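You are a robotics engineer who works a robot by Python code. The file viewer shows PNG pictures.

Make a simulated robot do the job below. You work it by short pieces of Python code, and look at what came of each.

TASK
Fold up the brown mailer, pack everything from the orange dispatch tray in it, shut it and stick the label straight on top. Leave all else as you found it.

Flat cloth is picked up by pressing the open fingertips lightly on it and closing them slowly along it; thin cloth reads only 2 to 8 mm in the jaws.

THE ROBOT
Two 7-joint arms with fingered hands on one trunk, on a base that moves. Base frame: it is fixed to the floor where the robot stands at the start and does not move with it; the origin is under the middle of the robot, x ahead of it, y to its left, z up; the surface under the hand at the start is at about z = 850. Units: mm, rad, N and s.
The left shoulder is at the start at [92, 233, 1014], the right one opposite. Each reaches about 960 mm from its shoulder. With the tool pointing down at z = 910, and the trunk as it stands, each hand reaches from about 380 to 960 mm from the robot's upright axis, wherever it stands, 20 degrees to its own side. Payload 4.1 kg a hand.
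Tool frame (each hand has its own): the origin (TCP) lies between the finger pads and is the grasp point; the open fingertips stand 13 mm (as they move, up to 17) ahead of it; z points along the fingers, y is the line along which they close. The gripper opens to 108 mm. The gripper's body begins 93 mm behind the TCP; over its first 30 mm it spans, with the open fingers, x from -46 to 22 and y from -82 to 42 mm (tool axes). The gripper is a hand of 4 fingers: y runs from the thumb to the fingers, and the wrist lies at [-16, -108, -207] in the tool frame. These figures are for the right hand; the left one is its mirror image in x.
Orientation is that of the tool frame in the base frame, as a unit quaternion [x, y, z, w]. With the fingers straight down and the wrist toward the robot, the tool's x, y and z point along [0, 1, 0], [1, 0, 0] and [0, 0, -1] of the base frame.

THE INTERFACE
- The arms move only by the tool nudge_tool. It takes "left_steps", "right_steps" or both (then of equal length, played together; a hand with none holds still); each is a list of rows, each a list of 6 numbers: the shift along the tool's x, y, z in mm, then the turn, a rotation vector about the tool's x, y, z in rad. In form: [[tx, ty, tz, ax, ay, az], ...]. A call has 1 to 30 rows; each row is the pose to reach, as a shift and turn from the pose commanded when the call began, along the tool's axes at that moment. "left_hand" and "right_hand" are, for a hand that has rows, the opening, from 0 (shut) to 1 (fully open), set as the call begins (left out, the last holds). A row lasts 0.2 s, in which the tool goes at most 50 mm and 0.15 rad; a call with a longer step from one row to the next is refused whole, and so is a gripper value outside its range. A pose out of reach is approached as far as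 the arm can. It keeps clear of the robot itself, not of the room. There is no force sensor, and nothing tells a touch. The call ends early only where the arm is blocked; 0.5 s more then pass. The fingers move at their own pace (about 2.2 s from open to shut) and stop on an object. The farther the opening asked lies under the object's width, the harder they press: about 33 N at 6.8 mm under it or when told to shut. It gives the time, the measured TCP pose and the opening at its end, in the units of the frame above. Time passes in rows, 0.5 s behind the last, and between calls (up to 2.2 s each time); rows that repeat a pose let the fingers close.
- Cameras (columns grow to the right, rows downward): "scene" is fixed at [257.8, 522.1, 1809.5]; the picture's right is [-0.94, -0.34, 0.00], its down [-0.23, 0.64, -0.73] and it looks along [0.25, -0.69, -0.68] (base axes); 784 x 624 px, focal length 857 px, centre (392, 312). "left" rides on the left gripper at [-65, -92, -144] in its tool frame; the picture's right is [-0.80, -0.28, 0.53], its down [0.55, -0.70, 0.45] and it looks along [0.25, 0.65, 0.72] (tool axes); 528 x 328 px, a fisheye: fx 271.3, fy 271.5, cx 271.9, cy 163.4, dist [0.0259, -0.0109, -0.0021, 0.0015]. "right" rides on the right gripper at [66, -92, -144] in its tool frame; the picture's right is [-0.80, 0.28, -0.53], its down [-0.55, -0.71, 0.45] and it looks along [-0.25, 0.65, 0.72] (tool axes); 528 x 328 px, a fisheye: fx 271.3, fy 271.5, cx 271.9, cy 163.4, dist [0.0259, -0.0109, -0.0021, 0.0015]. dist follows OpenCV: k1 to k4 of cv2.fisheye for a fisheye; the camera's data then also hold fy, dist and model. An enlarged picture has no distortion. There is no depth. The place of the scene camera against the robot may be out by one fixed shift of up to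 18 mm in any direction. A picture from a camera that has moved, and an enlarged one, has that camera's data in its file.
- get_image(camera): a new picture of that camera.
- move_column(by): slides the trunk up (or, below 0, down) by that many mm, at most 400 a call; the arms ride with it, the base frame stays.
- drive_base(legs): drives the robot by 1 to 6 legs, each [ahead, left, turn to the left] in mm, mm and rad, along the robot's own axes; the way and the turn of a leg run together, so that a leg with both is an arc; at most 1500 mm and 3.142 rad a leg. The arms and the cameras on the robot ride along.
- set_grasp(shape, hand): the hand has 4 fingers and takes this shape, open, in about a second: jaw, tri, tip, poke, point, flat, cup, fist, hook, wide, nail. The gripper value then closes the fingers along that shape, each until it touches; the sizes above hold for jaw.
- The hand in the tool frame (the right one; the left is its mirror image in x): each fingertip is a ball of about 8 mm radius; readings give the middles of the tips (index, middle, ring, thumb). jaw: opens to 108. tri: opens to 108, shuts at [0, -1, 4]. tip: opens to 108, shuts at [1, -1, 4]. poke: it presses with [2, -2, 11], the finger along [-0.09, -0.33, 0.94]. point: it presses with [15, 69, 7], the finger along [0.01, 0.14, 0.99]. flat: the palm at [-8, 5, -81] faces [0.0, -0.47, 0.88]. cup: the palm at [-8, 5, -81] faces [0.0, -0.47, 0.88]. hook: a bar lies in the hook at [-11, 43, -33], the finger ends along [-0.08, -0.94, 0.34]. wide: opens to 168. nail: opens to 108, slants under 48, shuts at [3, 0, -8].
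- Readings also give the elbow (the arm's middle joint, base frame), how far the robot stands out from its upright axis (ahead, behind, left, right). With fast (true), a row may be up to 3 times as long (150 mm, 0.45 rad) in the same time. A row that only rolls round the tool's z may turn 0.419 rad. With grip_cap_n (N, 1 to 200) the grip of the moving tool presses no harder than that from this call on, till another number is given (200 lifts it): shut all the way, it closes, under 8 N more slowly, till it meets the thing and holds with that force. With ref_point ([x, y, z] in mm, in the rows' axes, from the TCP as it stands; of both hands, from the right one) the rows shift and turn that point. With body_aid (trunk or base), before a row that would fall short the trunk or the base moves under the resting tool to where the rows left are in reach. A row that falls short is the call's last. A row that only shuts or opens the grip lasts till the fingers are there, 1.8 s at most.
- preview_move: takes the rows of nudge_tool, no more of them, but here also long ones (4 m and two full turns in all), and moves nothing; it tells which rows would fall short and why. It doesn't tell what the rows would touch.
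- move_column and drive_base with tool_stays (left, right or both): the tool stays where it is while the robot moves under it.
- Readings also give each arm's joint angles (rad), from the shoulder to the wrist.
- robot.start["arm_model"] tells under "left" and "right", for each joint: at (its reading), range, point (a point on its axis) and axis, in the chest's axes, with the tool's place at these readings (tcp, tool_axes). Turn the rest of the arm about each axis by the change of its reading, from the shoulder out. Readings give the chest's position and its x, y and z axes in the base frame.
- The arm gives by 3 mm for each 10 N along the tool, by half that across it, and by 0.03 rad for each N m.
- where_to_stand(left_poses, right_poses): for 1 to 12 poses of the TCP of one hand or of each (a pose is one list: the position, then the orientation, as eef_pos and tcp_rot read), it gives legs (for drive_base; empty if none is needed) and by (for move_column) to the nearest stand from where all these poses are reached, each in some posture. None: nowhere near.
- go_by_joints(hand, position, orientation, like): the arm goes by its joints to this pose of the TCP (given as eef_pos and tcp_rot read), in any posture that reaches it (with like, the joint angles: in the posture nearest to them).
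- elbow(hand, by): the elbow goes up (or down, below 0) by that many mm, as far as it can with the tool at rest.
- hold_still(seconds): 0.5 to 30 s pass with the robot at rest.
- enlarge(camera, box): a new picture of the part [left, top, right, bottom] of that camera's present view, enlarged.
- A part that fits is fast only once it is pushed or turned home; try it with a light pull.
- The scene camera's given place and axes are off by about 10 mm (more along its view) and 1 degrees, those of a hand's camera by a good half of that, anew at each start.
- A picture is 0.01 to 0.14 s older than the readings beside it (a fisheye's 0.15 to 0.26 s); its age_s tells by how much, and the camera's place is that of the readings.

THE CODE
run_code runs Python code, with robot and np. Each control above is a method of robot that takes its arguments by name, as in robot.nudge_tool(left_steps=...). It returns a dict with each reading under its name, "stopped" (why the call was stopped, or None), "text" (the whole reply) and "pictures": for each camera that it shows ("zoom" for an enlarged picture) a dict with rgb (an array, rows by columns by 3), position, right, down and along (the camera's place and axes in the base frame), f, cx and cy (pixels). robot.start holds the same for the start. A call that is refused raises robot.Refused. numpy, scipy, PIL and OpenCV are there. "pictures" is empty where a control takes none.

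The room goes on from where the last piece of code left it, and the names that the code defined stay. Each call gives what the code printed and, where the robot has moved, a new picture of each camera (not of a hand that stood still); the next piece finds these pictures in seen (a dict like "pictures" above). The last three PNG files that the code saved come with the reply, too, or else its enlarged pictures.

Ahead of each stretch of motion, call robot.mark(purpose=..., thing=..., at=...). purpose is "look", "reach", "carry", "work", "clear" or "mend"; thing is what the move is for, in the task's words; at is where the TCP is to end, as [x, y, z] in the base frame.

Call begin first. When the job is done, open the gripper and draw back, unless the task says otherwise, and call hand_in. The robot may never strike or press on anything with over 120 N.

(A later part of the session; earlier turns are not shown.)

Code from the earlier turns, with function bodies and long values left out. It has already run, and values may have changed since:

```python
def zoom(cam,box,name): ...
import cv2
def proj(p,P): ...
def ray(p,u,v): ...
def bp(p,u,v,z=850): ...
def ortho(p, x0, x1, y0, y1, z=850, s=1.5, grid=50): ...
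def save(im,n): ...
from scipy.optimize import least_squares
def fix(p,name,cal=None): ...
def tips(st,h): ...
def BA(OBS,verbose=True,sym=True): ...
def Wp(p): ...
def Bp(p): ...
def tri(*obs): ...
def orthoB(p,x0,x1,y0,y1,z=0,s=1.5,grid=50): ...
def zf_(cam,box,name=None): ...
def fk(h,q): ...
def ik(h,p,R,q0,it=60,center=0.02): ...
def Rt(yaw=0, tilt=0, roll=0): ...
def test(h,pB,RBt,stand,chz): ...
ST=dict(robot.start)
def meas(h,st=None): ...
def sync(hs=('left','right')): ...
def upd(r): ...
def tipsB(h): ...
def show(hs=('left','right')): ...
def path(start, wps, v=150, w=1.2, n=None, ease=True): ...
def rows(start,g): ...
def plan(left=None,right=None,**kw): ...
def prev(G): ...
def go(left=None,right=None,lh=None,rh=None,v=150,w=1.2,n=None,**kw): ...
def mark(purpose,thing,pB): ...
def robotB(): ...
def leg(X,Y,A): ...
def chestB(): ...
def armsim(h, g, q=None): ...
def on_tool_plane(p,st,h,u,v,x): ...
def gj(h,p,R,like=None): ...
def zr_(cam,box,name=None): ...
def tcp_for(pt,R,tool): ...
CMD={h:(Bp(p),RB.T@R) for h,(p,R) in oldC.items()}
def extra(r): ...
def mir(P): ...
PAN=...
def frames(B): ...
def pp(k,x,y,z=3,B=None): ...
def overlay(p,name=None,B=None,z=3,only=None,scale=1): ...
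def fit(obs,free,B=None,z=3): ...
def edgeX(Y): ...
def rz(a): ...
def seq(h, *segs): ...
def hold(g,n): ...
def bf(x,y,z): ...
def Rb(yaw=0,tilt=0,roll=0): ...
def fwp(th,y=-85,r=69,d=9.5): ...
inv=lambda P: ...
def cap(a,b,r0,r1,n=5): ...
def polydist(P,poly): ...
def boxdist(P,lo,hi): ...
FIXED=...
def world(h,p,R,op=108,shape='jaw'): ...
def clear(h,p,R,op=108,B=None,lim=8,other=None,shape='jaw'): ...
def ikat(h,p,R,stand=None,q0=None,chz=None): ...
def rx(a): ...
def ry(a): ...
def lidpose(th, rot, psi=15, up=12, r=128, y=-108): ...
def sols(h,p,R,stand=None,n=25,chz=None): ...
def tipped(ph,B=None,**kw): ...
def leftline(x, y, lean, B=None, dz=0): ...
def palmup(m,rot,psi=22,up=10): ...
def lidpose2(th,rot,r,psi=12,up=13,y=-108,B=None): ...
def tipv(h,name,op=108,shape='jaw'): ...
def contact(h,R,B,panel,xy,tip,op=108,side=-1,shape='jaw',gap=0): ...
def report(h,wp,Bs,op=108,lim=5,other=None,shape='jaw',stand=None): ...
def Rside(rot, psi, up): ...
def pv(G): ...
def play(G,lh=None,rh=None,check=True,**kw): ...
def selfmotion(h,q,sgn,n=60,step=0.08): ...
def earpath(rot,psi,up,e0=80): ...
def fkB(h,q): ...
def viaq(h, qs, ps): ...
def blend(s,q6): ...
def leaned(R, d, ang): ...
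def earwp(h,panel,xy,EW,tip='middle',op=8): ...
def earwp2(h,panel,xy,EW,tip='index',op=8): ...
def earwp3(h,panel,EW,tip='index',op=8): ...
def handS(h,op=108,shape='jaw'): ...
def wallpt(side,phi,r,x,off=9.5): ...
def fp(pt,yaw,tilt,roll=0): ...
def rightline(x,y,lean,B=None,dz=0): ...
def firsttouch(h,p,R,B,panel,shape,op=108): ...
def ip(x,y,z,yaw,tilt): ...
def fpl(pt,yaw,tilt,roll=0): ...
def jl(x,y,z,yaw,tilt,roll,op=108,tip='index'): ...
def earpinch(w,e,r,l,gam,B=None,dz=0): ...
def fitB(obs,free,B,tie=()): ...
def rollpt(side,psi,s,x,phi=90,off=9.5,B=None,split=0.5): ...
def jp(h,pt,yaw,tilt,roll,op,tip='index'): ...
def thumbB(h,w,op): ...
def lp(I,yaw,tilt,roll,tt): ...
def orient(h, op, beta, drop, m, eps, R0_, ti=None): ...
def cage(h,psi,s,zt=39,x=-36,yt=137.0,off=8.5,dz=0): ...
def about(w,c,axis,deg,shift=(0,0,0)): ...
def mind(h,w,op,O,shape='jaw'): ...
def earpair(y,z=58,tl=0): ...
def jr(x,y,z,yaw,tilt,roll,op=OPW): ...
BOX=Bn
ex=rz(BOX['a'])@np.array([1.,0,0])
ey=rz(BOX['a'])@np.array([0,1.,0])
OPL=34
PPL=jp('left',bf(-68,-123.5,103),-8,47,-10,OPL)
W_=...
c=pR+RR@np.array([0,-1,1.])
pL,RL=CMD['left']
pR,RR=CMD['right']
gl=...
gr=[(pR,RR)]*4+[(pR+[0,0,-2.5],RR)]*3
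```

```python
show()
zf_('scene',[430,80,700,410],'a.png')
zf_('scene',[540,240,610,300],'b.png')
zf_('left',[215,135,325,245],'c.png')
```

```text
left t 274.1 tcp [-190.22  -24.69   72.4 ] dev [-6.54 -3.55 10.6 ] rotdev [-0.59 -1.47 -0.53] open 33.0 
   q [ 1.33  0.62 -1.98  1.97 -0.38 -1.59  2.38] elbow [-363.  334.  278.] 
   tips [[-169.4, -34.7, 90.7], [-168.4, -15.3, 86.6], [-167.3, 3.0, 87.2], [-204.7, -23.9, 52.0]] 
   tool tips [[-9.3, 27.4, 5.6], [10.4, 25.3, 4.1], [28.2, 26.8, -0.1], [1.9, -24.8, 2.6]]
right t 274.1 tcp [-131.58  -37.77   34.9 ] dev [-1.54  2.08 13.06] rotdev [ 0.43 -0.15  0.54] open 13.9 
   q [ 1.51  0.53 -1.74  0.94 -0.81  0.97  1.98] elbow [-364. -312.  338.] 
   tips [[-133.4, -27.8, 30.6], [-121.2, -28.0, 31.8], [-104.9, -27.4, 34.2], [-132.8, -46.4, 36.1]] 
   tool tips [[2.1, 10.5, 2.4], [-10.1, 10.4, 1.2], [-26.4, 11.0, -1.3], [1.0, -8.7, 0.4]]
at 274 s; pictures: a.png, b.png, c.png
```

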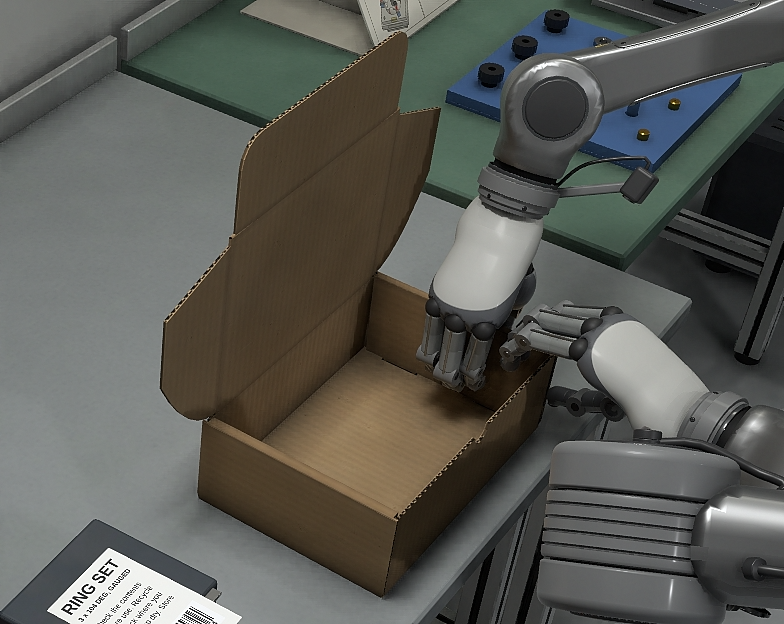

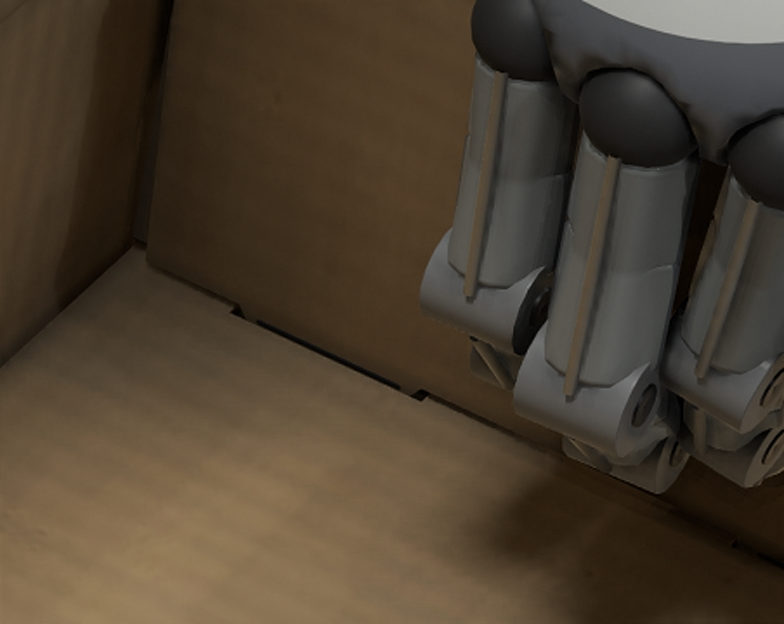

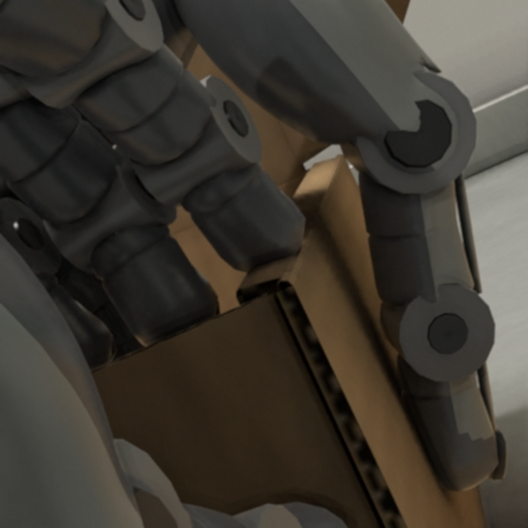

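```python
FAR=[16]
def play(G,lh=None,rh=None,check=True,**kw):
    n=max(len(g) for g in G.values()); G={h:list(g)+[g[-1]]*(n-len(g)) for h,g in G.items()}
    if check:
        ok,t=pv(G)
        if not ok: raise RuntimeError('NOT MOVED: '+t)
    for i in range(0,n,30):
        a={h+'_steps':rows(CMD[h],g[i:i+30]) for h,g in G.items()}
        if i==0:
            if lh is not None: a['left_hand']=float(lh)
            if rh is not None: a['right_hand']=float(rh)
        r=upd(robot.nudge_tool(**a,**kw)); ex_=extra(r)
        if ex_: print(ex_)
        for h,g in G.items(): CMD[h]=g[i:i+30][-1]
        far=[h for h in G if np.linalg.norm(meas(h)[0]-CMD[h][0])>FAR[0]]
        if r.get('stopped') or far or any('short' in l for l in ex_):
            print('ENDED EARLY',far,[(meas(h)[0]-CMD[h][0]) for h in G]); raise RuntimeError('move ended early')
    return r
FAR[0]=24
print(ex,ey,BOX)
L=(CMD['left'][0]+np.array([0,0,-3.])+2*np.array(ex),CMD['left'][1])
Rr=(CMD['right'][0]+np.array([0,0,-3.]),CMD['right'][1])
mark('work','brown mailer: right inner wall tabs',Rr[0])
play({'left':path(CMD['left'],[L],n=3),'right':path(CMD['right'],[Rr],n=3)},check=False)
show()
zf_('scene',[540,240,610,300],'b.png')
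zf_('left',[215,135,325,245],'c.png')
```

```text
[ 1.   -0.03  0.  ] [0.03 1.   0.  ] {'x': np.float64(-98.0), 'y': np.float64(85.0), 'a': -2, 'z': 0, 'pitch': 0.0, 'roll': 0, 'fw': 90.5, 'bw': 90.5, 'eFL': 90, 'eFR': 90, 'eBL': 89.10317535053808, 'eBR': 90, 'lid': 0, 'dL': 0.0, 'dR': 0.0, 'tuck': 0.0, 'oL': 90.48405141517544, 'sL': 88, 'iL': 92, 'oR': 90, 'sR': 68, 'iR': 112}
left t 275.2 tcp [-188.89  -24.59   72.2 ] dev [-7.21 -3.38 13.4 ] rotdev [-0.64 -1.82 -0.36] open 33.8 
   q [ 1.33  0.62 -1.98  1.96 -0.39 -1.59  2.39] elbow [-360.  336.  277.] 
   tips [[-169.4, -33.4, 91.9], [-167.2, -15.1, 86.5], [-166.1, 3.2, 87.2], [-203.2, -23.8, 51.7]] 
   tool tips [[-8.6, 27.5, 3.6], [10.4, 25.3, 4.1], [28.2, 26.8, -0.1], [1.9, -24.8, 2.6]]
right t 275.2 tcp [-131.12  -38.57   32.9 ] dev [-1.08  1.28 14.06] rotdev [ 0.54 -0.13  0.54] open 14.0 
   q [ 1.51  0.53 -1.74  0.93 -0.81  0.97  1.98] elbow [-366. -308.  338.] 
   tips [[-133.0, -28.6, 28.6], [-120.8, -28.8, 29.9], [-103.9, -27.9, 33.2], [-132.3, -47.2, 34.1]] 
   tool tips [[2.1, 10.5, 2.4], [-10.1, 10.4, 1.2], [-26.9, 11.1, -2.3], [1.0, -8.7, 0.4]]
at 275 s; pictures: scene, b.png, c.png
```

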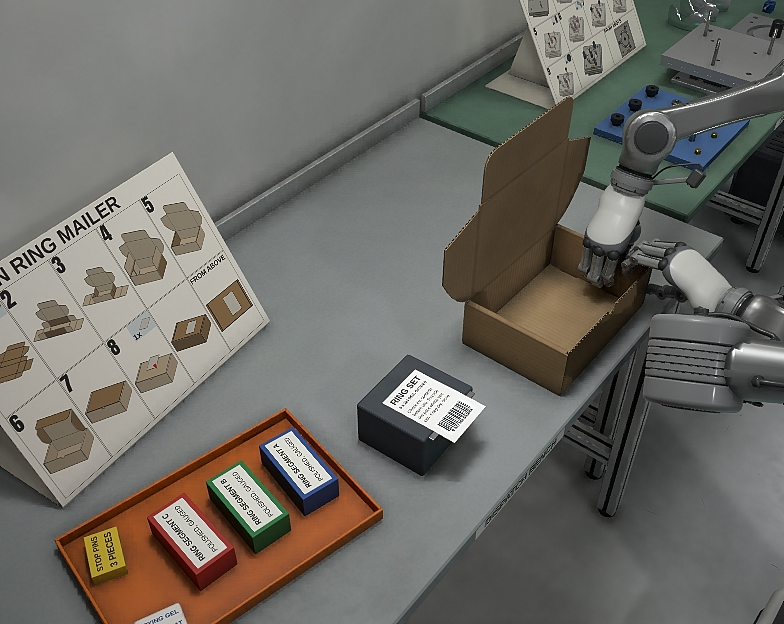

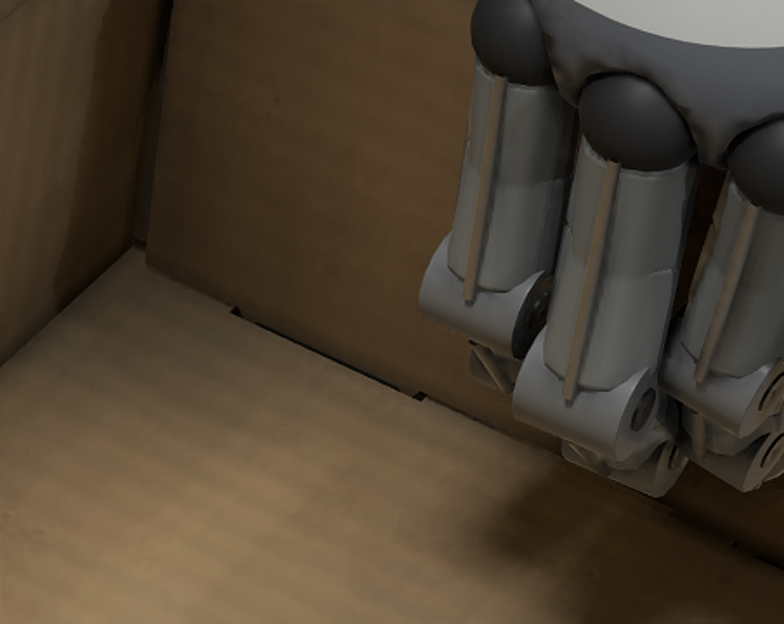

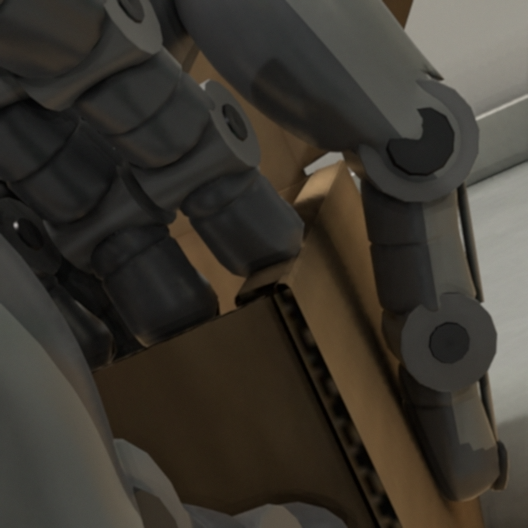

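```python
Rr=(CMD['right'][0]+np.array([0,-1.0,-3.5]),CMD['right'][1])
mark('work','brown mailer: right inner wall tabs',Rr[0])
play({'right':path(CMD['right'],[Rr],n=3)},check=False)
show()
zf_('scene',[540,240,610,300],'b.png')
zf_('left',[215,135,325,245],'c.png')
```

```text
left t 276.5 tcp [-188.52  -24.78   72.7 ] dev [-6.83 -3.57 13.9 ] rotdev [-0.7  -1.9  -0.37] open 31.9 
   q [ 1.33  0.62 -1.98  1.96 -0.39 -1.59  2.39] elbow [-360.  336.  277.] 
   tips [[-169.4, -34.0, 90.3], [-166.9, -15.3, 87.0], [-165.8, 3.0, 87.7], [-202.8, -24.0, 52.2]] 
   tool tips [[-8.7, 25.7, 4.9], [10.4, 25.3, 4.1], [28.2, 26.8, -0.1], [1.9, -24.8, 2.6]]
right t 276.5 tcp [-131.54  -39.23   32.1 ] dev [-1.5   1.62 16.76] rotdev [ 0.69 -0.34  0.56] open 14.1 
   q [ 1.51  0.53 -1.74  0.93 -0.81  0.97  1.97] elbow [-364. -314.  338.] 
   tips [[-133.4, -29.3, 27.8], [-121.2, -29.5, 29.1], [-104.4, -28.6, 32.5], [-132.8, -47.8, 33.3]] 
   tool tips [[2.1, 10.5, 2.4], [-10.1, 10.4, 1.2], [-26.9, 11.1, -2.3], [1.0, -8.7, 0.4]]
at 276 s; pictures: scene, b.png, c.png
```

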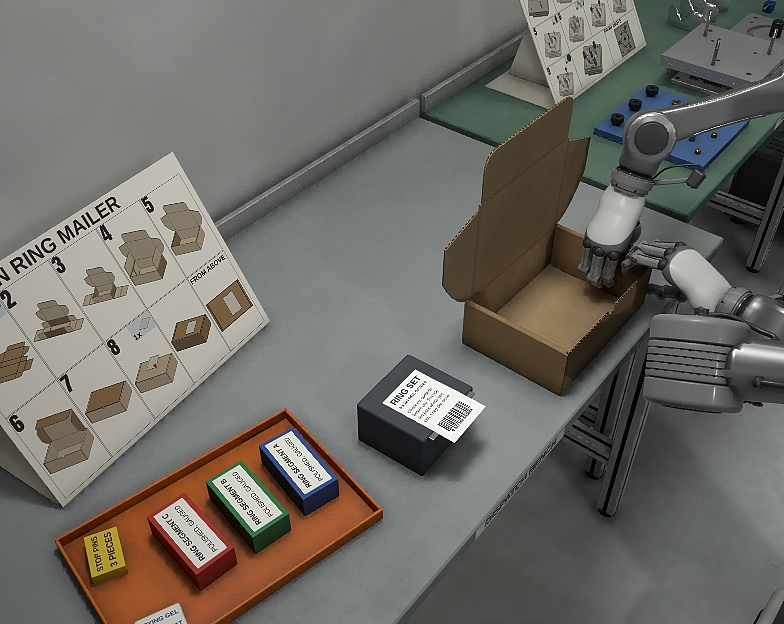

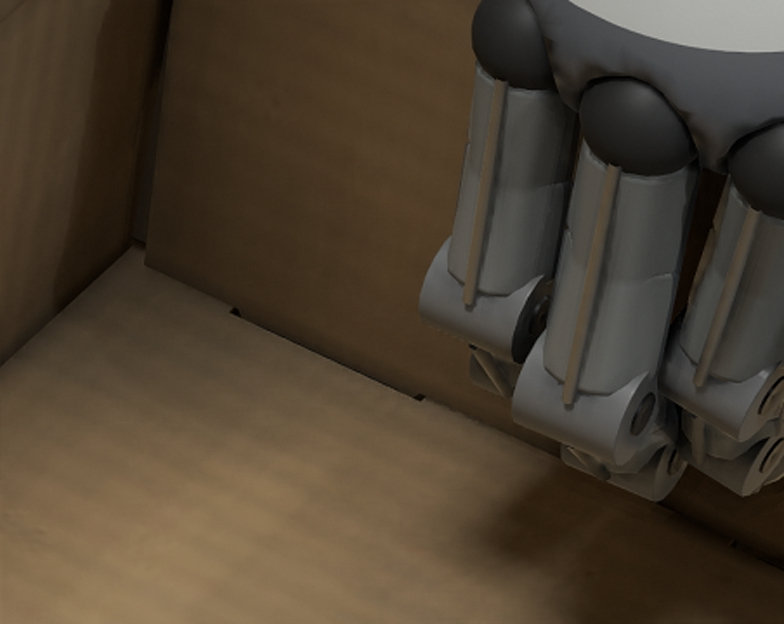

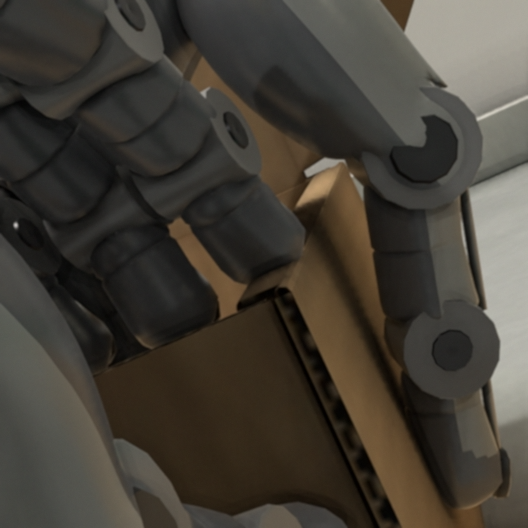

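```python
print(FIXED)
print({k:v for k,v in ST.items() if k not in('text','pictures')})
zf_('scene',[40,400,390,624],'a.png')
zf_('scene',[20,260,270,490],'b.png')
```

```text
{'table': ((-222, -305, -40), (480, 1200, 0)), 'green': ((-154, -1200, -40), (480, -322, 0)), 'disp': ((-102, 341, 0), (7, 457, 76)), 'label': ((-135, 360, 75), (-20, 437, 77))}
{'stopped': None, 't': 276.5, 'left_eef_pos': [223.0, -606.0, 922.7], 'left_tcp_rot': [0.756, 0.5, 0.144, 0.398], 'left_opening': 31.9, 'left_shape': 'jaw', 'left_fingertips': [[-8.7, 25.7, 4.9], [10.4, 25.3, 4.1], [28.2, 26.8, -0.1], [1.9, -24.8, 2.6]], 'left_joint angles': [1.332, 0.62, -1.977, 1.96, -0.391, -1.587, 2.389], 'left_elbow': [167.4, -210.7, 1127.0], 'right_eef_pos': [273.0, -636.9, 882.1], 'right_tcp_rot': [0.164, 0.982, -0.089, -0.012], 'right_opening': 14.1, 'right_shape': 'jaw', 'right_fingertips': [[2.1, 10.5, 2.4], [-10.1, 10.4, 1.2], [-26.9, 11.1, -2.3], [1.0, -8.7, 0.4]], 'right_joint angles': [1.508, 0.527, -1.738, 0.929, -0.808, 0.967, 1.972], 'right_elbow': [-31.1, -829.5, 1188.3], 'trunk travel left (down, up)': [-687.0, 253.0], 'robot x, y, heading': [-376.7, -391.0, -0.343], 'stands out': [793.0, 289.0, 430.0, 380.0], 'chest position': [-379.3, -388.9, 1179.1], 'chest axes': [[0.9414, -0.3372, 0.0024], [0.3372, 0.9414, 0.0001], [-0.0023, 0.0008, 1.0]], 'arm_model': {'left': {'at': [1.5619, 0.45239, -0.73094, 1.65283, 0.94754, -1.9724, 1.20602], 'range': [[-1.15192, 2.96706], [-0.40143, 2.56563], [-2.56563, 2.56563], [0.03491, 2.51327], [-2.86234, 2.86234], [-2.00713, 2.00713], [-3.00197, 3.00197]], 'point': [[66.7, 167.8, 0.2], [88.4, 235.1, 20.7], [201.9, 252.1, 25.2], [470.1, 264.9, 52.1], [504.1, 176.6, 108.8], [558.1, 7.4, 260.7], [591.4, 7.3, 217.0]], 'axis': [[0.001, -0.956, -0.2934], [0.0058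, -0.2934, 0.956], [-0.9883, -0.1477, -0.0394], [0.1099, -0.5073, -0.8547], [-0.0249, 0.8583, -0.5126], [-0.7427, -0.3591, -0.5652], [-0.6062, 0.002, 0.7953]], 'slides': [False, False, False, False, False, False, False], 'tcp': [667.5, -9.4, 54.4], 'tool_axes': [[-0.0009, 1.0, -0.0031], [1.0, 0.0009, 0.0055], [0.0055, -0.0031, -1.0]]}, 'right': {'at': [-0.15184, 1.579, 1.05051, 2.07799, 1.7284, -1.77814, 0.49951], 'range': [[-1.15192, 2.96706], [-0.40143, 2.56563], [-2.56563, 2.56563], [0.03491, 2.51327], [-2.86234, 2.86234], [-2.00713, 2.00713], [-3.00197, 3.00197]], 'point': [[66.7, -163.5, 0.9], [63.4, -237.0, 1.3], [58.4, -351.7, 2.8], [66.1, -620.0, 31.3], [133.3, -598.0, 115.9], [283.5, -549.4, 288.3], [316.8, -549.6, 244.6]], 'axis': [[-0.001, -0.9547, 0.2976], [-0.989, 0.045, 0.1412], [-0.0436, -0.999, 0.0134], [-0.7877, 0.0426, 0.6146], [0.5584, 0.471, 0.6829], [0.3808, -0.8769, 0.2935], [0.6064, -0.0028, -0.7952]], 'slides': [False, False, False, False, False, False, False], 'tcp': [392.9, -534.0, 81.9], 'tool_axes': [[0.0001, 1.0, -0.0035], [1.0, -0.0001, 0.0057], [0.0057, -0.0035, -1.0]]}}, 'right hand out of reach, approached as far as the arm can': 'row 7 (row 7: joint 3, 5 at its end (1 is at the shoulder); short by 15.0 mm and 0.07 rad)', "left joints allow a turn about the tool's z of": [2.618, -1.745], "right joints allow a turn about the tool's z of": [0.698, -0.524], 'taken': ''}
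at 276 s; pictures: a.png, b.png
```

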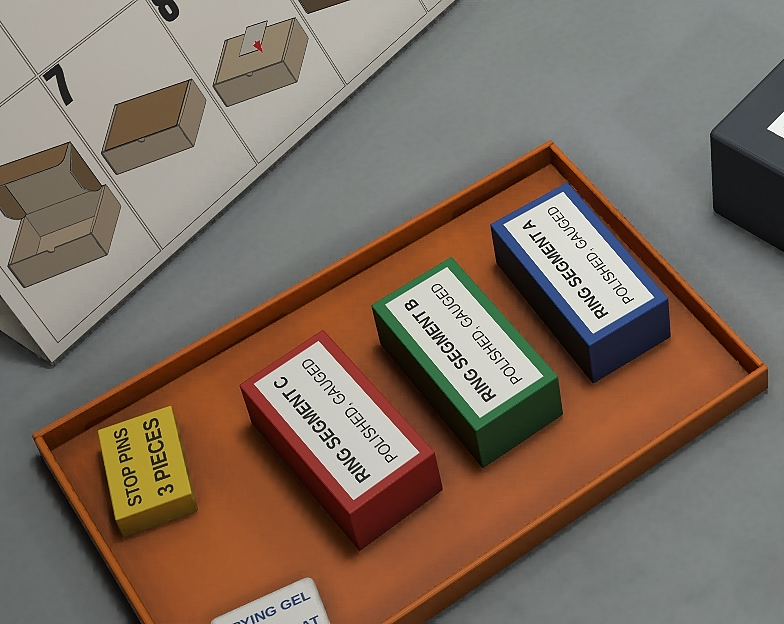

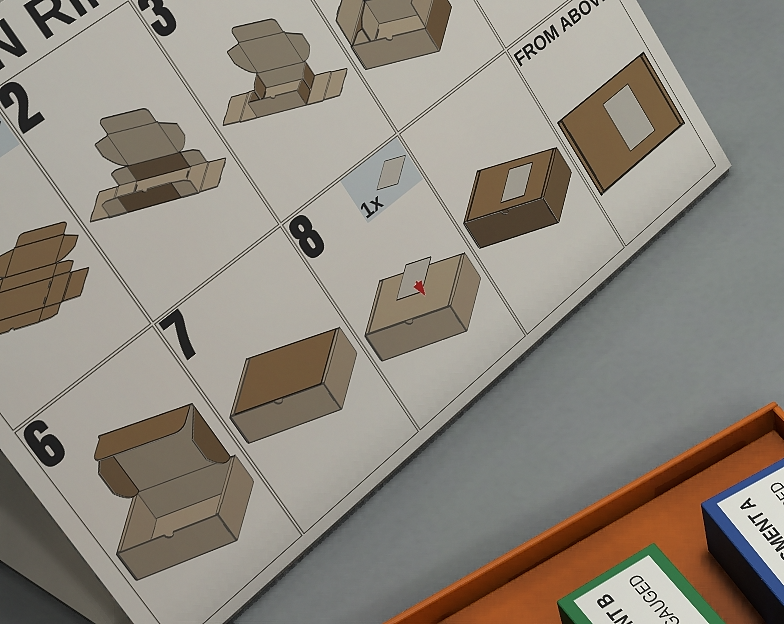

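```python
pa=zf_('scene',[225,415,360,525],'a.png')
pb=zf_('scene',[135,450,305,600],'b.png')
pc=zf_('scene',[60,510,210,624],'c.png')
```

```text
at 276 s; pictures: a.png, b.png, c.png
```

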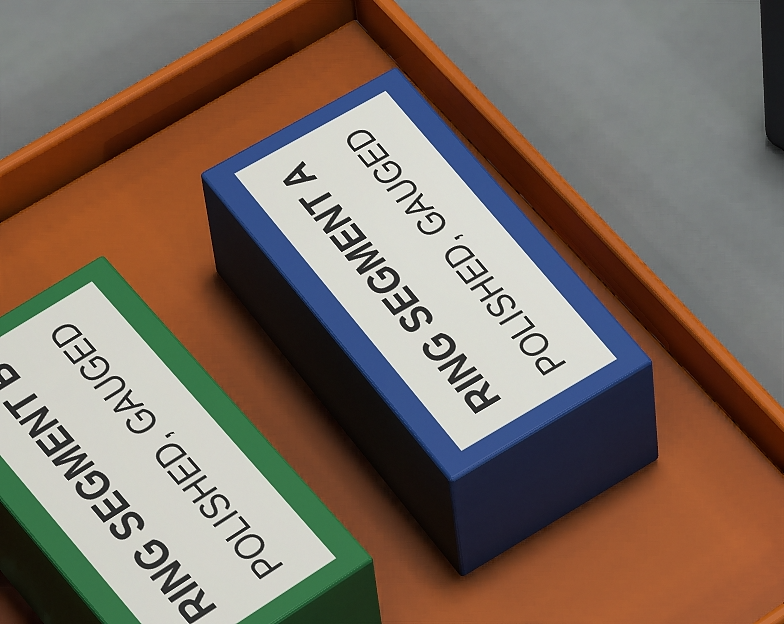

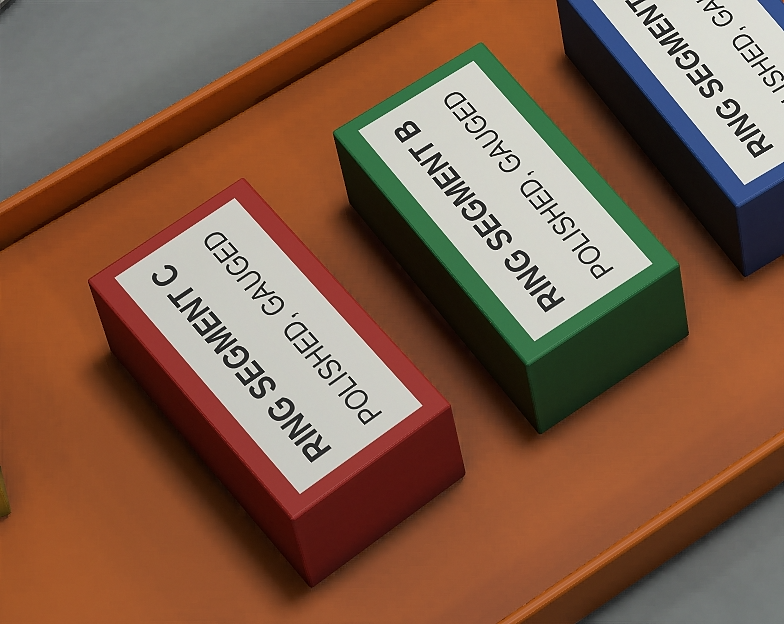

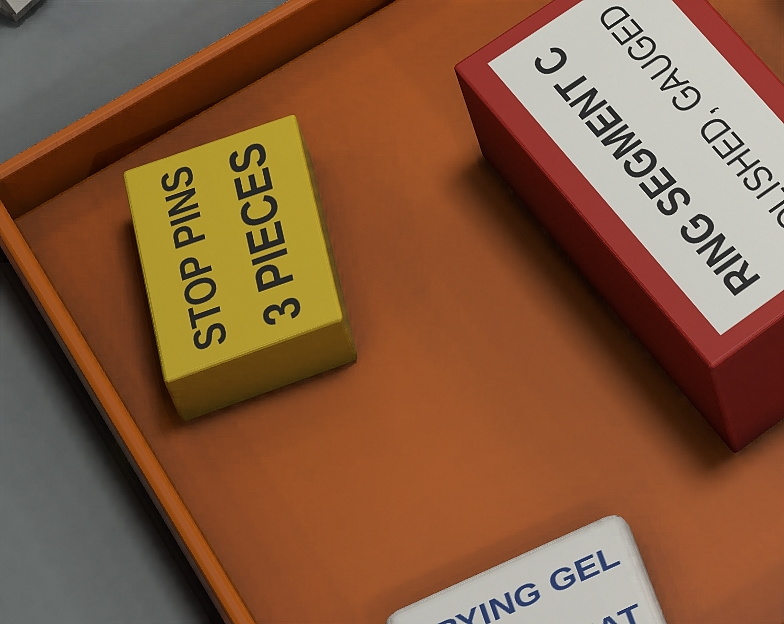

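```python
def fititem(p,obs,x0,z0=2.5):
    # obs: (sx,sy,top,uv)
    def res(x):
        cx,cy,a,L,W,H=x; r=[]
        for sx,sy,top,uv in obs:
            P=np.array([cx,cy,z0])+rz(a)@np.array([sx*L/2,sy*W/2,top*H]); r+=list(proj(p,Wp(P))-uv)
        return np.array(r)
    s=least_squares(res,x0); print(s.x.round(1),np.abs(s.fun).max().round(1)); return s.x
IT={}
IT['A']=fititem(pa,[(1,1,1,(201,175)),(1,-1,1,(397,67)),(-1,-1,1,(653,362)),(-1,1,1,(453,481)),(-1,1,0,(463,577)),(-1,-1,0,(659,458)),(1,1,0,(217,272))],[26,558,-16,108,53,37])
IT['B']=fititem(pb,[(1,1,1,(332,132)),(1,-1,1,(481,41)),(-1,-1,1,(681,264)),(-1,1,1,(528,365)),(-1,1,0,(540,434)),(-1,-1,0,(690,335)),(1,1,0,(349,203))],[40,637,-13,108,53,37])
IT['C']=fititem(pb,[(1,1,1,(88,280)),(1,-1,1,(245,177)),(-1,-1,1,(451,404)),(-1,1,1,(293,518)),(-1,1,0,(312,588)),(-1,-1,0,(466,474)),(1,1,0,(112,351))],[60,714,-6,108,53,37])
IT['Y']=fititem(pc,[(1,1,1,(123,171)),(1,-1,1,(295,114)),(-1,-1,1,(344,318)),(-1,1,1,(166,383)),(-1,1,0,(183,422)),(-1,-1,0,(358,358))],[135,785,-30,60,38,18])
print('bag',[Bp(bp(pc,*uv,850+12)).round(1) for uv in[(622,513),(387,613),(664,622)]])
pt=zf_('scene',[40,400,390,624])
TR=[Bp(bp(pt,*uv,850+17)) for uv in[(551,143),(768,367),(33,437),(140,622),(397,622)]]; print(np.round(TR))
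ps=seen['scene']; save(orthoB(fix(ps,'scene'),-160,260,320,900,z=39,s=1.3),'a.png')
print(robot.start['pictures'].keys())
```

```text
[ 25.  556.9 -16.2 107.6  53.6  36.3] 0.8
[ 39.7 636.8 -13.2 107.8  53.7  36.4] 1.0
[ 59.3 714.5 -10.3 107.   53.6  36.8] 0.8
[134.7 787.9 -29.5  60.   39.8  16.7] 0.9
bag [array([ 16.1, 778.7,  12. ]), array([ 39.6, 825.7,  12. ]), array([-10.4, 791.1,  12. ])]
[[112. 485.  17.]
 [-98. 537.  17.]
 [197. 814.  17.]
 [ 64. 849.  17.]
 [-40. 772.  17.]]
dict_keys(['scene', 'right', 'left'])
at 276 s; pictures: a.png
```

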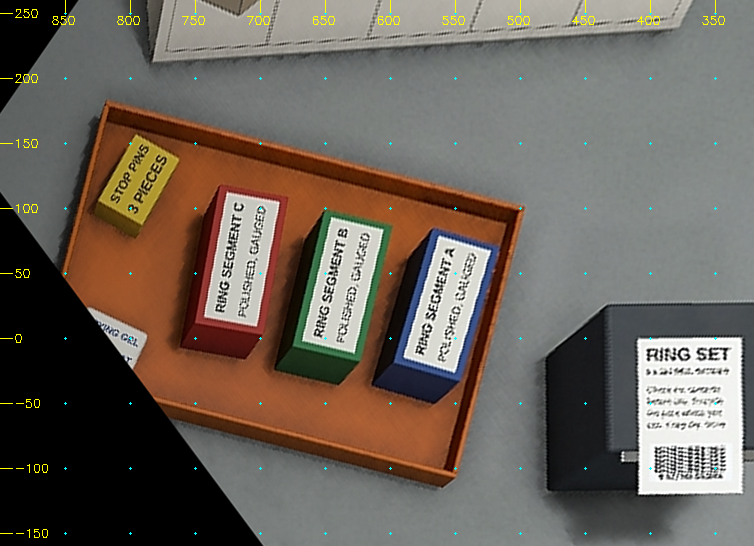

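```python
mL,RL=meas('left'); mR,RR_=meas('right')
gl=path(CMD['left'],[(mL+[-1,0,3],CMD['left'][1]),(mL+[-18,6,55],CMD['left'][1])],n=7)
gr=path(CMD['right'],[(mR+[0,0,0.5],CMD['right'][1])],n=3)
mark('clear','brown mailer',gl[-1][0])
play({'left':gl,'right':gr},rh=38/108,check=False,grip_cap_n=200)
show()
zf_('scene',[540,240,610,300],'b.png')
zf_('scene',[430,80,700,410],'a.png')
```

```text
left t 279.0 tcp [-207.43  -20.99  128.5 ] dev [-0.91 -2.21  0.8 ] rotdev [-0.02  0.06 -0.19] open 31.3 
   q [ 1.41  0.68 -1.93  2.15 -0.29 -1.67  2.31] elbow [-359.  345.  318.] 
   tips [[-189.1, -31.0, 144.0], [-185.3, -11.6, 142.2], [-184.3, 6.7, 143.0], [-222.4, -20.0, 108.5]] 
   tool tips [[-9.4, 23.8, 4.9], [10.4, 25.3, 4.1], [28.2, 26.8, -0.1], [1.9, -24.8, 2.6]]
right t 279.0 tcp [-134.7   -40.85   34.2 ] dev [-3.16 -1.62  1.6 ] rotdev [0.05 0.13 0.4 ] open 37.4 
   q [ 1.52  0.55 -1.75  0.98 -0.83  0.95  2.01] elbow [-369. -319.  348.] 
   tips [[-141.6, -16.3, 24.8], [-124.2, -16.1, 25.6], [-106.4, -15.4, 29.4], [-132.9, -67.8, 37.0]] 
   tool tips [[7.6, 25.7, 4.6], [-9.8, 26.2, 3.7], [-27.6, 26.7, -0.3], [-2.5, -26.9, 2.4]]
at 279 s; pictures: scene, right, left, b.png, a.png
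```

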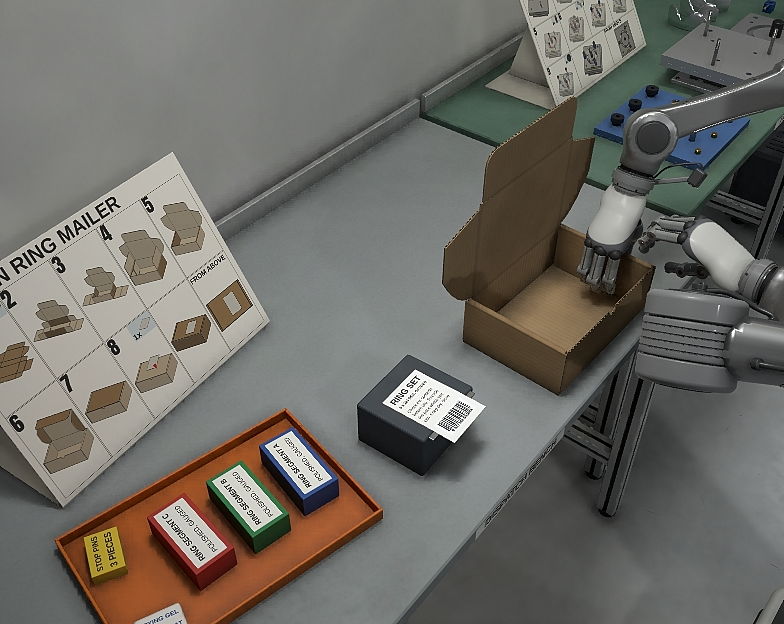

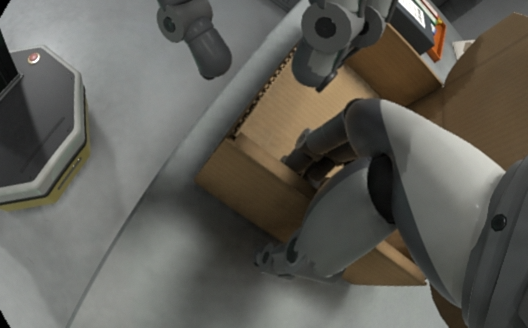

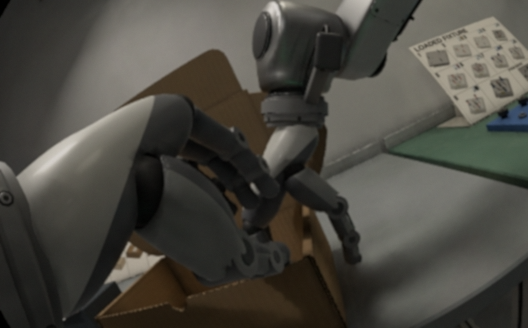

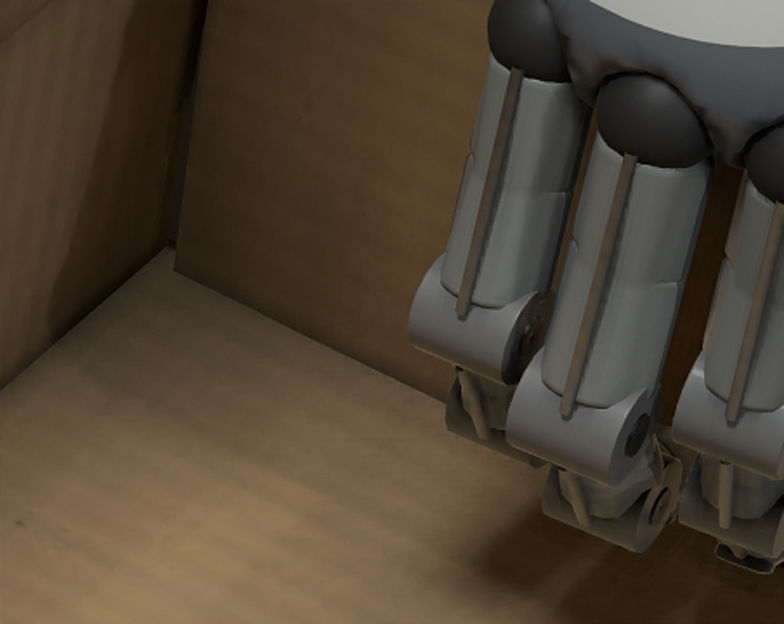

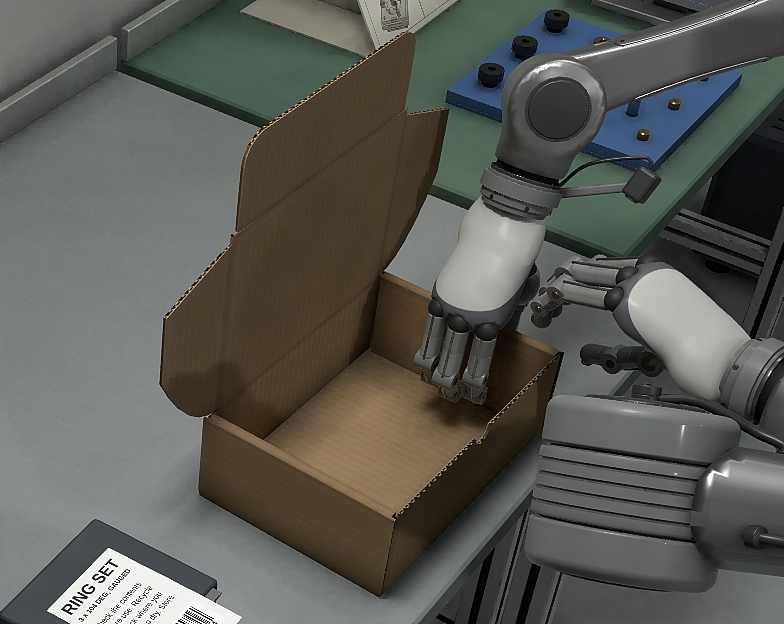

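```python
sync(['left','right'])
BOX.update(sR=88,iR=92)
p=zf_('scene',[430,80,700,410])
save(overlay(p),'a.png')
print({k:v[3] for k,v in PAN.items() if k in('lid','dL','dR','tuck','fw','bw','oL','base')})
RA=Rt(IT['A'][2],0,0)
preL=np.array([-160,257,200.])
gl=path(CMD['left'],[(CMD['left'][0]+[-10,60,50],Rt(-10,35,-7)),(preL,RA)],v=220)
park=(np.array([-70,-200,200.]),Rb(0,0,65))
gr=path(CMD['right'],[(CMD['right'][0]+[0,0,45],CMD['right'][1]),(CMD['right'][0]+[0,-8,95],CMD['right'][1]),(np.array([-110,-120,180.]),Rt(45,-5,35)),park],v=200)
print(len(gl),len(gr)); print(pv({'left':gl})); print(pv({'right':gr}))
for i,w in enumerate(gr): print(i,w[0].round(),clear('right',*w,38,lim=5),mind('right',w,38,world('left',*gl[min(i,len(gl)-1)],31)))
for i,w in enumerate(gl): print(i,w[0].round(),clear('left',*w,60,lim=15))
for h,g in(('left',gl),('right',gr)):
    o=armsim(h,g); print(h,o[-1][0].round(2),max(x[1] for x in o),o[-1][3][3].round())
```

```text
{'base': [(-88.3, -127.4), (-88.3, 127.4), (88.3, 127.4), (88.3, -127.4)], 'fw': [(-88.3, 126), (-170.2, 126), (-170.2, 11.3), (-162, 7), (-159, 0), (-162, -7), (-170.2, -11.3), (-170.2, -126), (-88.3, -126)], 'bw': [(88.3, 126), (170, 126), (170, -126), (88.3, -126)], 'lid': [(170, 117.5), (340.7, 117.5), (340.7, -117.5), (170, -117.5)], 'dL': [(172, 117.5), (179, 137), (190, 153), (208, 169), (244.4, 191.5), (307.4, 191.5), (334, 117.5)], 'dR': [(172, -117.5), (179, -137), (190, -153), (208, -169), (244.4, -191.5), (307.4, -191.5), (334, -117.5)], 'tuck': [(340.7, 112), (400, 111), (412, 105), (418, 92), (418, -92), (412, -105), (400, -111), (340.7, -112)], 'oL': [(-88, 127.4), (-88, 210.5), (88, 210.5), (88, 127.4)]}
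9 18
(True, 'every row is in reach')
(True, 'every row is in reach')
0 [-135.  -41.   49.] [] (25, 'palm', 'middletip')
1 [-135.  -41.   88.] [] (32, 'palm', 'indextip')
2 [-135.  -49.  129.] [] (48, 'index', 'indextip')
3 [-134.  -57.  143.] [] (88, 'index', 'indextip')
4 [-132.  -67.  153.] [] (134, 'index', 'indextip')
5 [-128.  -77.  161.] [] (182, 'index', 'index')
6 [-124.  -87.  167.] [] (233, 'index', 'index')
7 [-119.  -98.  172.] [] (283, 'index', 'index')
8 [-115. -109.  176.] [] (309, 'indextip', 'index')
9 [-110. -120.  180.] [] (321, 'indextip', 'index')
10 [-106. -131.  184.] [] (333, 'indextip', 'index')
11 [-101. -141.  188.] [] (346, 'indextip', 'index')
12 [ -95. -152.  191.] [] (360, 'indextip', 'index')
13 [ -90. -163.  194.] [] (374, 'indextip', 'index')
14 [ -84. -174.  197.] [] (389, 'indextip', 'index')
15 [ -78. -186.  199.] [] (405, 'indextip', 'index')
16 [ -72. -196.  200.] [] (419, 'indextip', 'index')
17 [ -70. -200.  200.] [] (422, 'thumbtip', 'index')
0 [-210.  -11.  139.] []
1 [-216.   17.  167.] []
2 [-217.   50.  181.] []
3 [-215.   85.  187.] []
4 [-208.  122.  193.] []
5 [-198.  161.  196.] []
6 [-184.  202.  199.] []
7 [-167.  242.  200.] []
8 [-160.  257.  200.] []
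left [ 1.55  1.4  -1.53  2.09  1.2  -0.91  0.97] 3.6293365579701157e-13 [-507.  538.  444.]
right [ 1.3   1.16 -1.62  1.52  0.39  0.27  2.45] 1.0522031983404444e-12 [-488. -522.  355.]
at 279 s; pictures: scene, a.png
```

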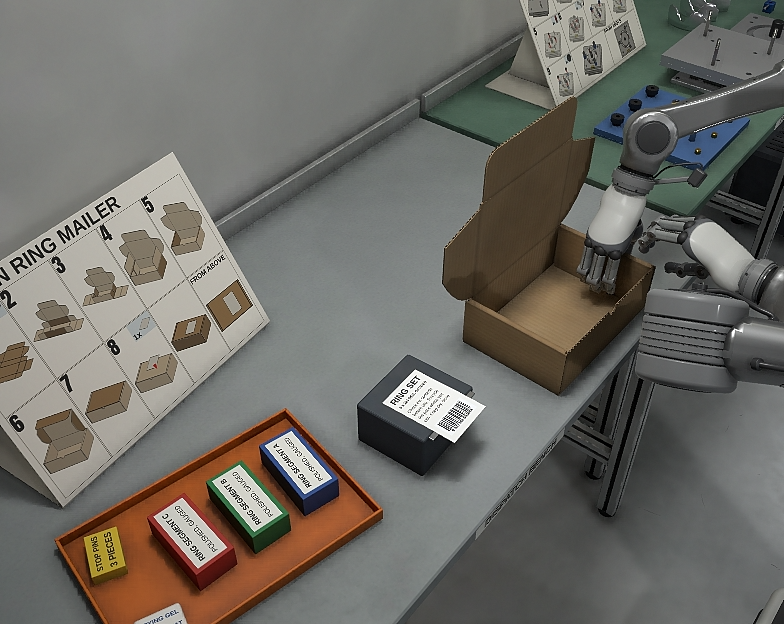

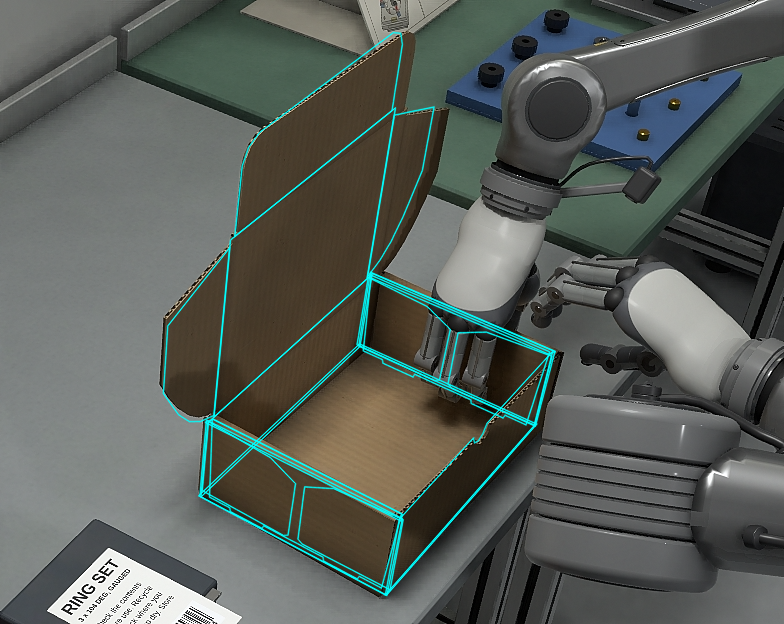

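```python
mark('reach','ring segment A in the dispatch tray',[25,557,200])
play({'left':gl,'right':gr},lh=1.0,rh=70/108)
r=upd(robot.set_grasp(shape='wide',hand='left')); print(extra(r))
r=upd(robot.drive_base(legs=[leg(-640,300,np.radians(-2))],tool_stays='right')); print(extra(r),r['stopped'])
sync(['left','right']); show(); print(robotB(),ST['stands out'],chestB()[0])
p=zf_('scene',[430,80,700,410],'a.png')
```

```text
[]
[] None
left t 292.1 tcp [ 23.42 560.36 199.8 ] dev [0. 0. 0.] rotdev [0. 0. 0.] open 168.1 
   q [ 2.    1.36 -2.14  2.09  1.2  -0.63  1.09] elbow [-335.  806.  527.] 
   tips [[108.6, 526.2, 218.3], [114.1, 543.3, 219.4], [119.2, 561.7, 222.7], [-59.8, 594.7, 216.1]] 
   tool tips [[-9.0, 91.3, -18.6], [9.0, 91.8, -19.7], [28.1, 91.6, -22.9], [9.8, -89.5, -16.2]]
right t 292.1 tcp [ -69.29 -199.84  197.9 ] dev [0. 0. 0.] rotdev [0. 0. 0.] open 71.6 
   q [ 0.73  1.68 -1.27  1.45  0.23  0.9   2.44] elbow [-504. -318.  380.] 
   tips [[-25.8, -194.9, 203.3], [-26.0, -201.5, 186.8], [-26.5, -211.9, 173.3], [-112.1, -197.5, 193.4]] 
   tool tips [[7.7, 43.3, 3.7], [-10.0, 43.3, 4.6], [-26.7, 43.3, 0.8], [-3.8, -42.9, 2.6]]
[-639.08  301.07   -0.04] [763.0, 289.0, 598.0, 730.0] [-637.04  299.62  329.8 ]
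at 292 s; pictures: scene, right, left, a.png
```

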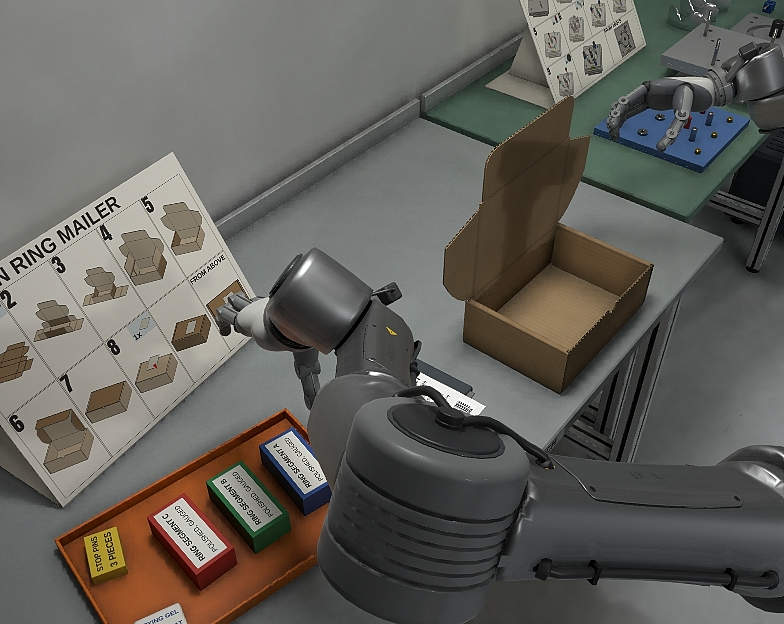

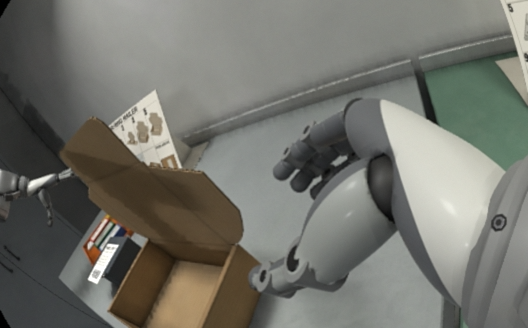

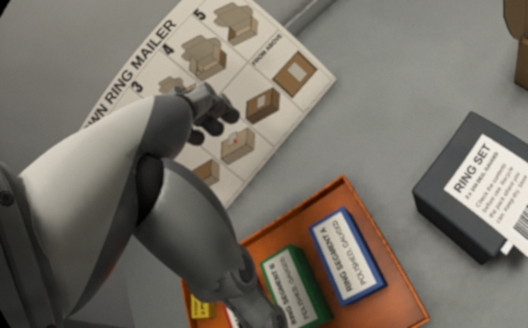

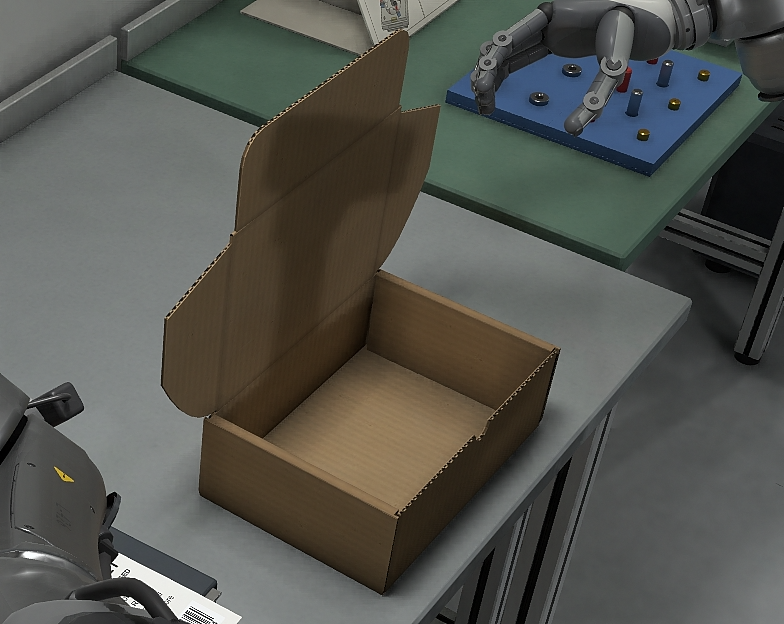

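```python
p=zf_('scene',[450,200,670,410])
save(np.hstack([p['rgb']]),'a.png')
save(overlay(p),'b.png')
def drawitem(p,x,im=None,z0=2.5,col=(255,0,255)):
    im=p['rgb'].copy() if im is None else im
    cx,cy,a,L,W,H=x
    C=lambda sx,sy,t: proj(p,Wp(np.array([cx,cy,z0])+rz(a)@np.array([sx*L/2,sy*W/2,t*H])))
    cs=[(1,1),(1,-1),(-1,-1),(-1,1)]
    for i in range(4):
        for u,v in((C(*cs[i],1),C(*cs[(i+1)%4],1)),(C(*cs[i],1),C(*cs[i],0))):
            cv2.line(im,tuple((u*8).astype(int).tolist()),tuple((v*8).astype(int).tolist()),col,1,cv2.LINE_AA,3)
    return im
pl=zf_('left',[230,160,440,328])
im=drawitem(pl,IT['A']); drawitem(pl,IT['B'],im); save(im,'c.png')
```

```text
at 292 s; pictures: a.png, b.png, c.png
```

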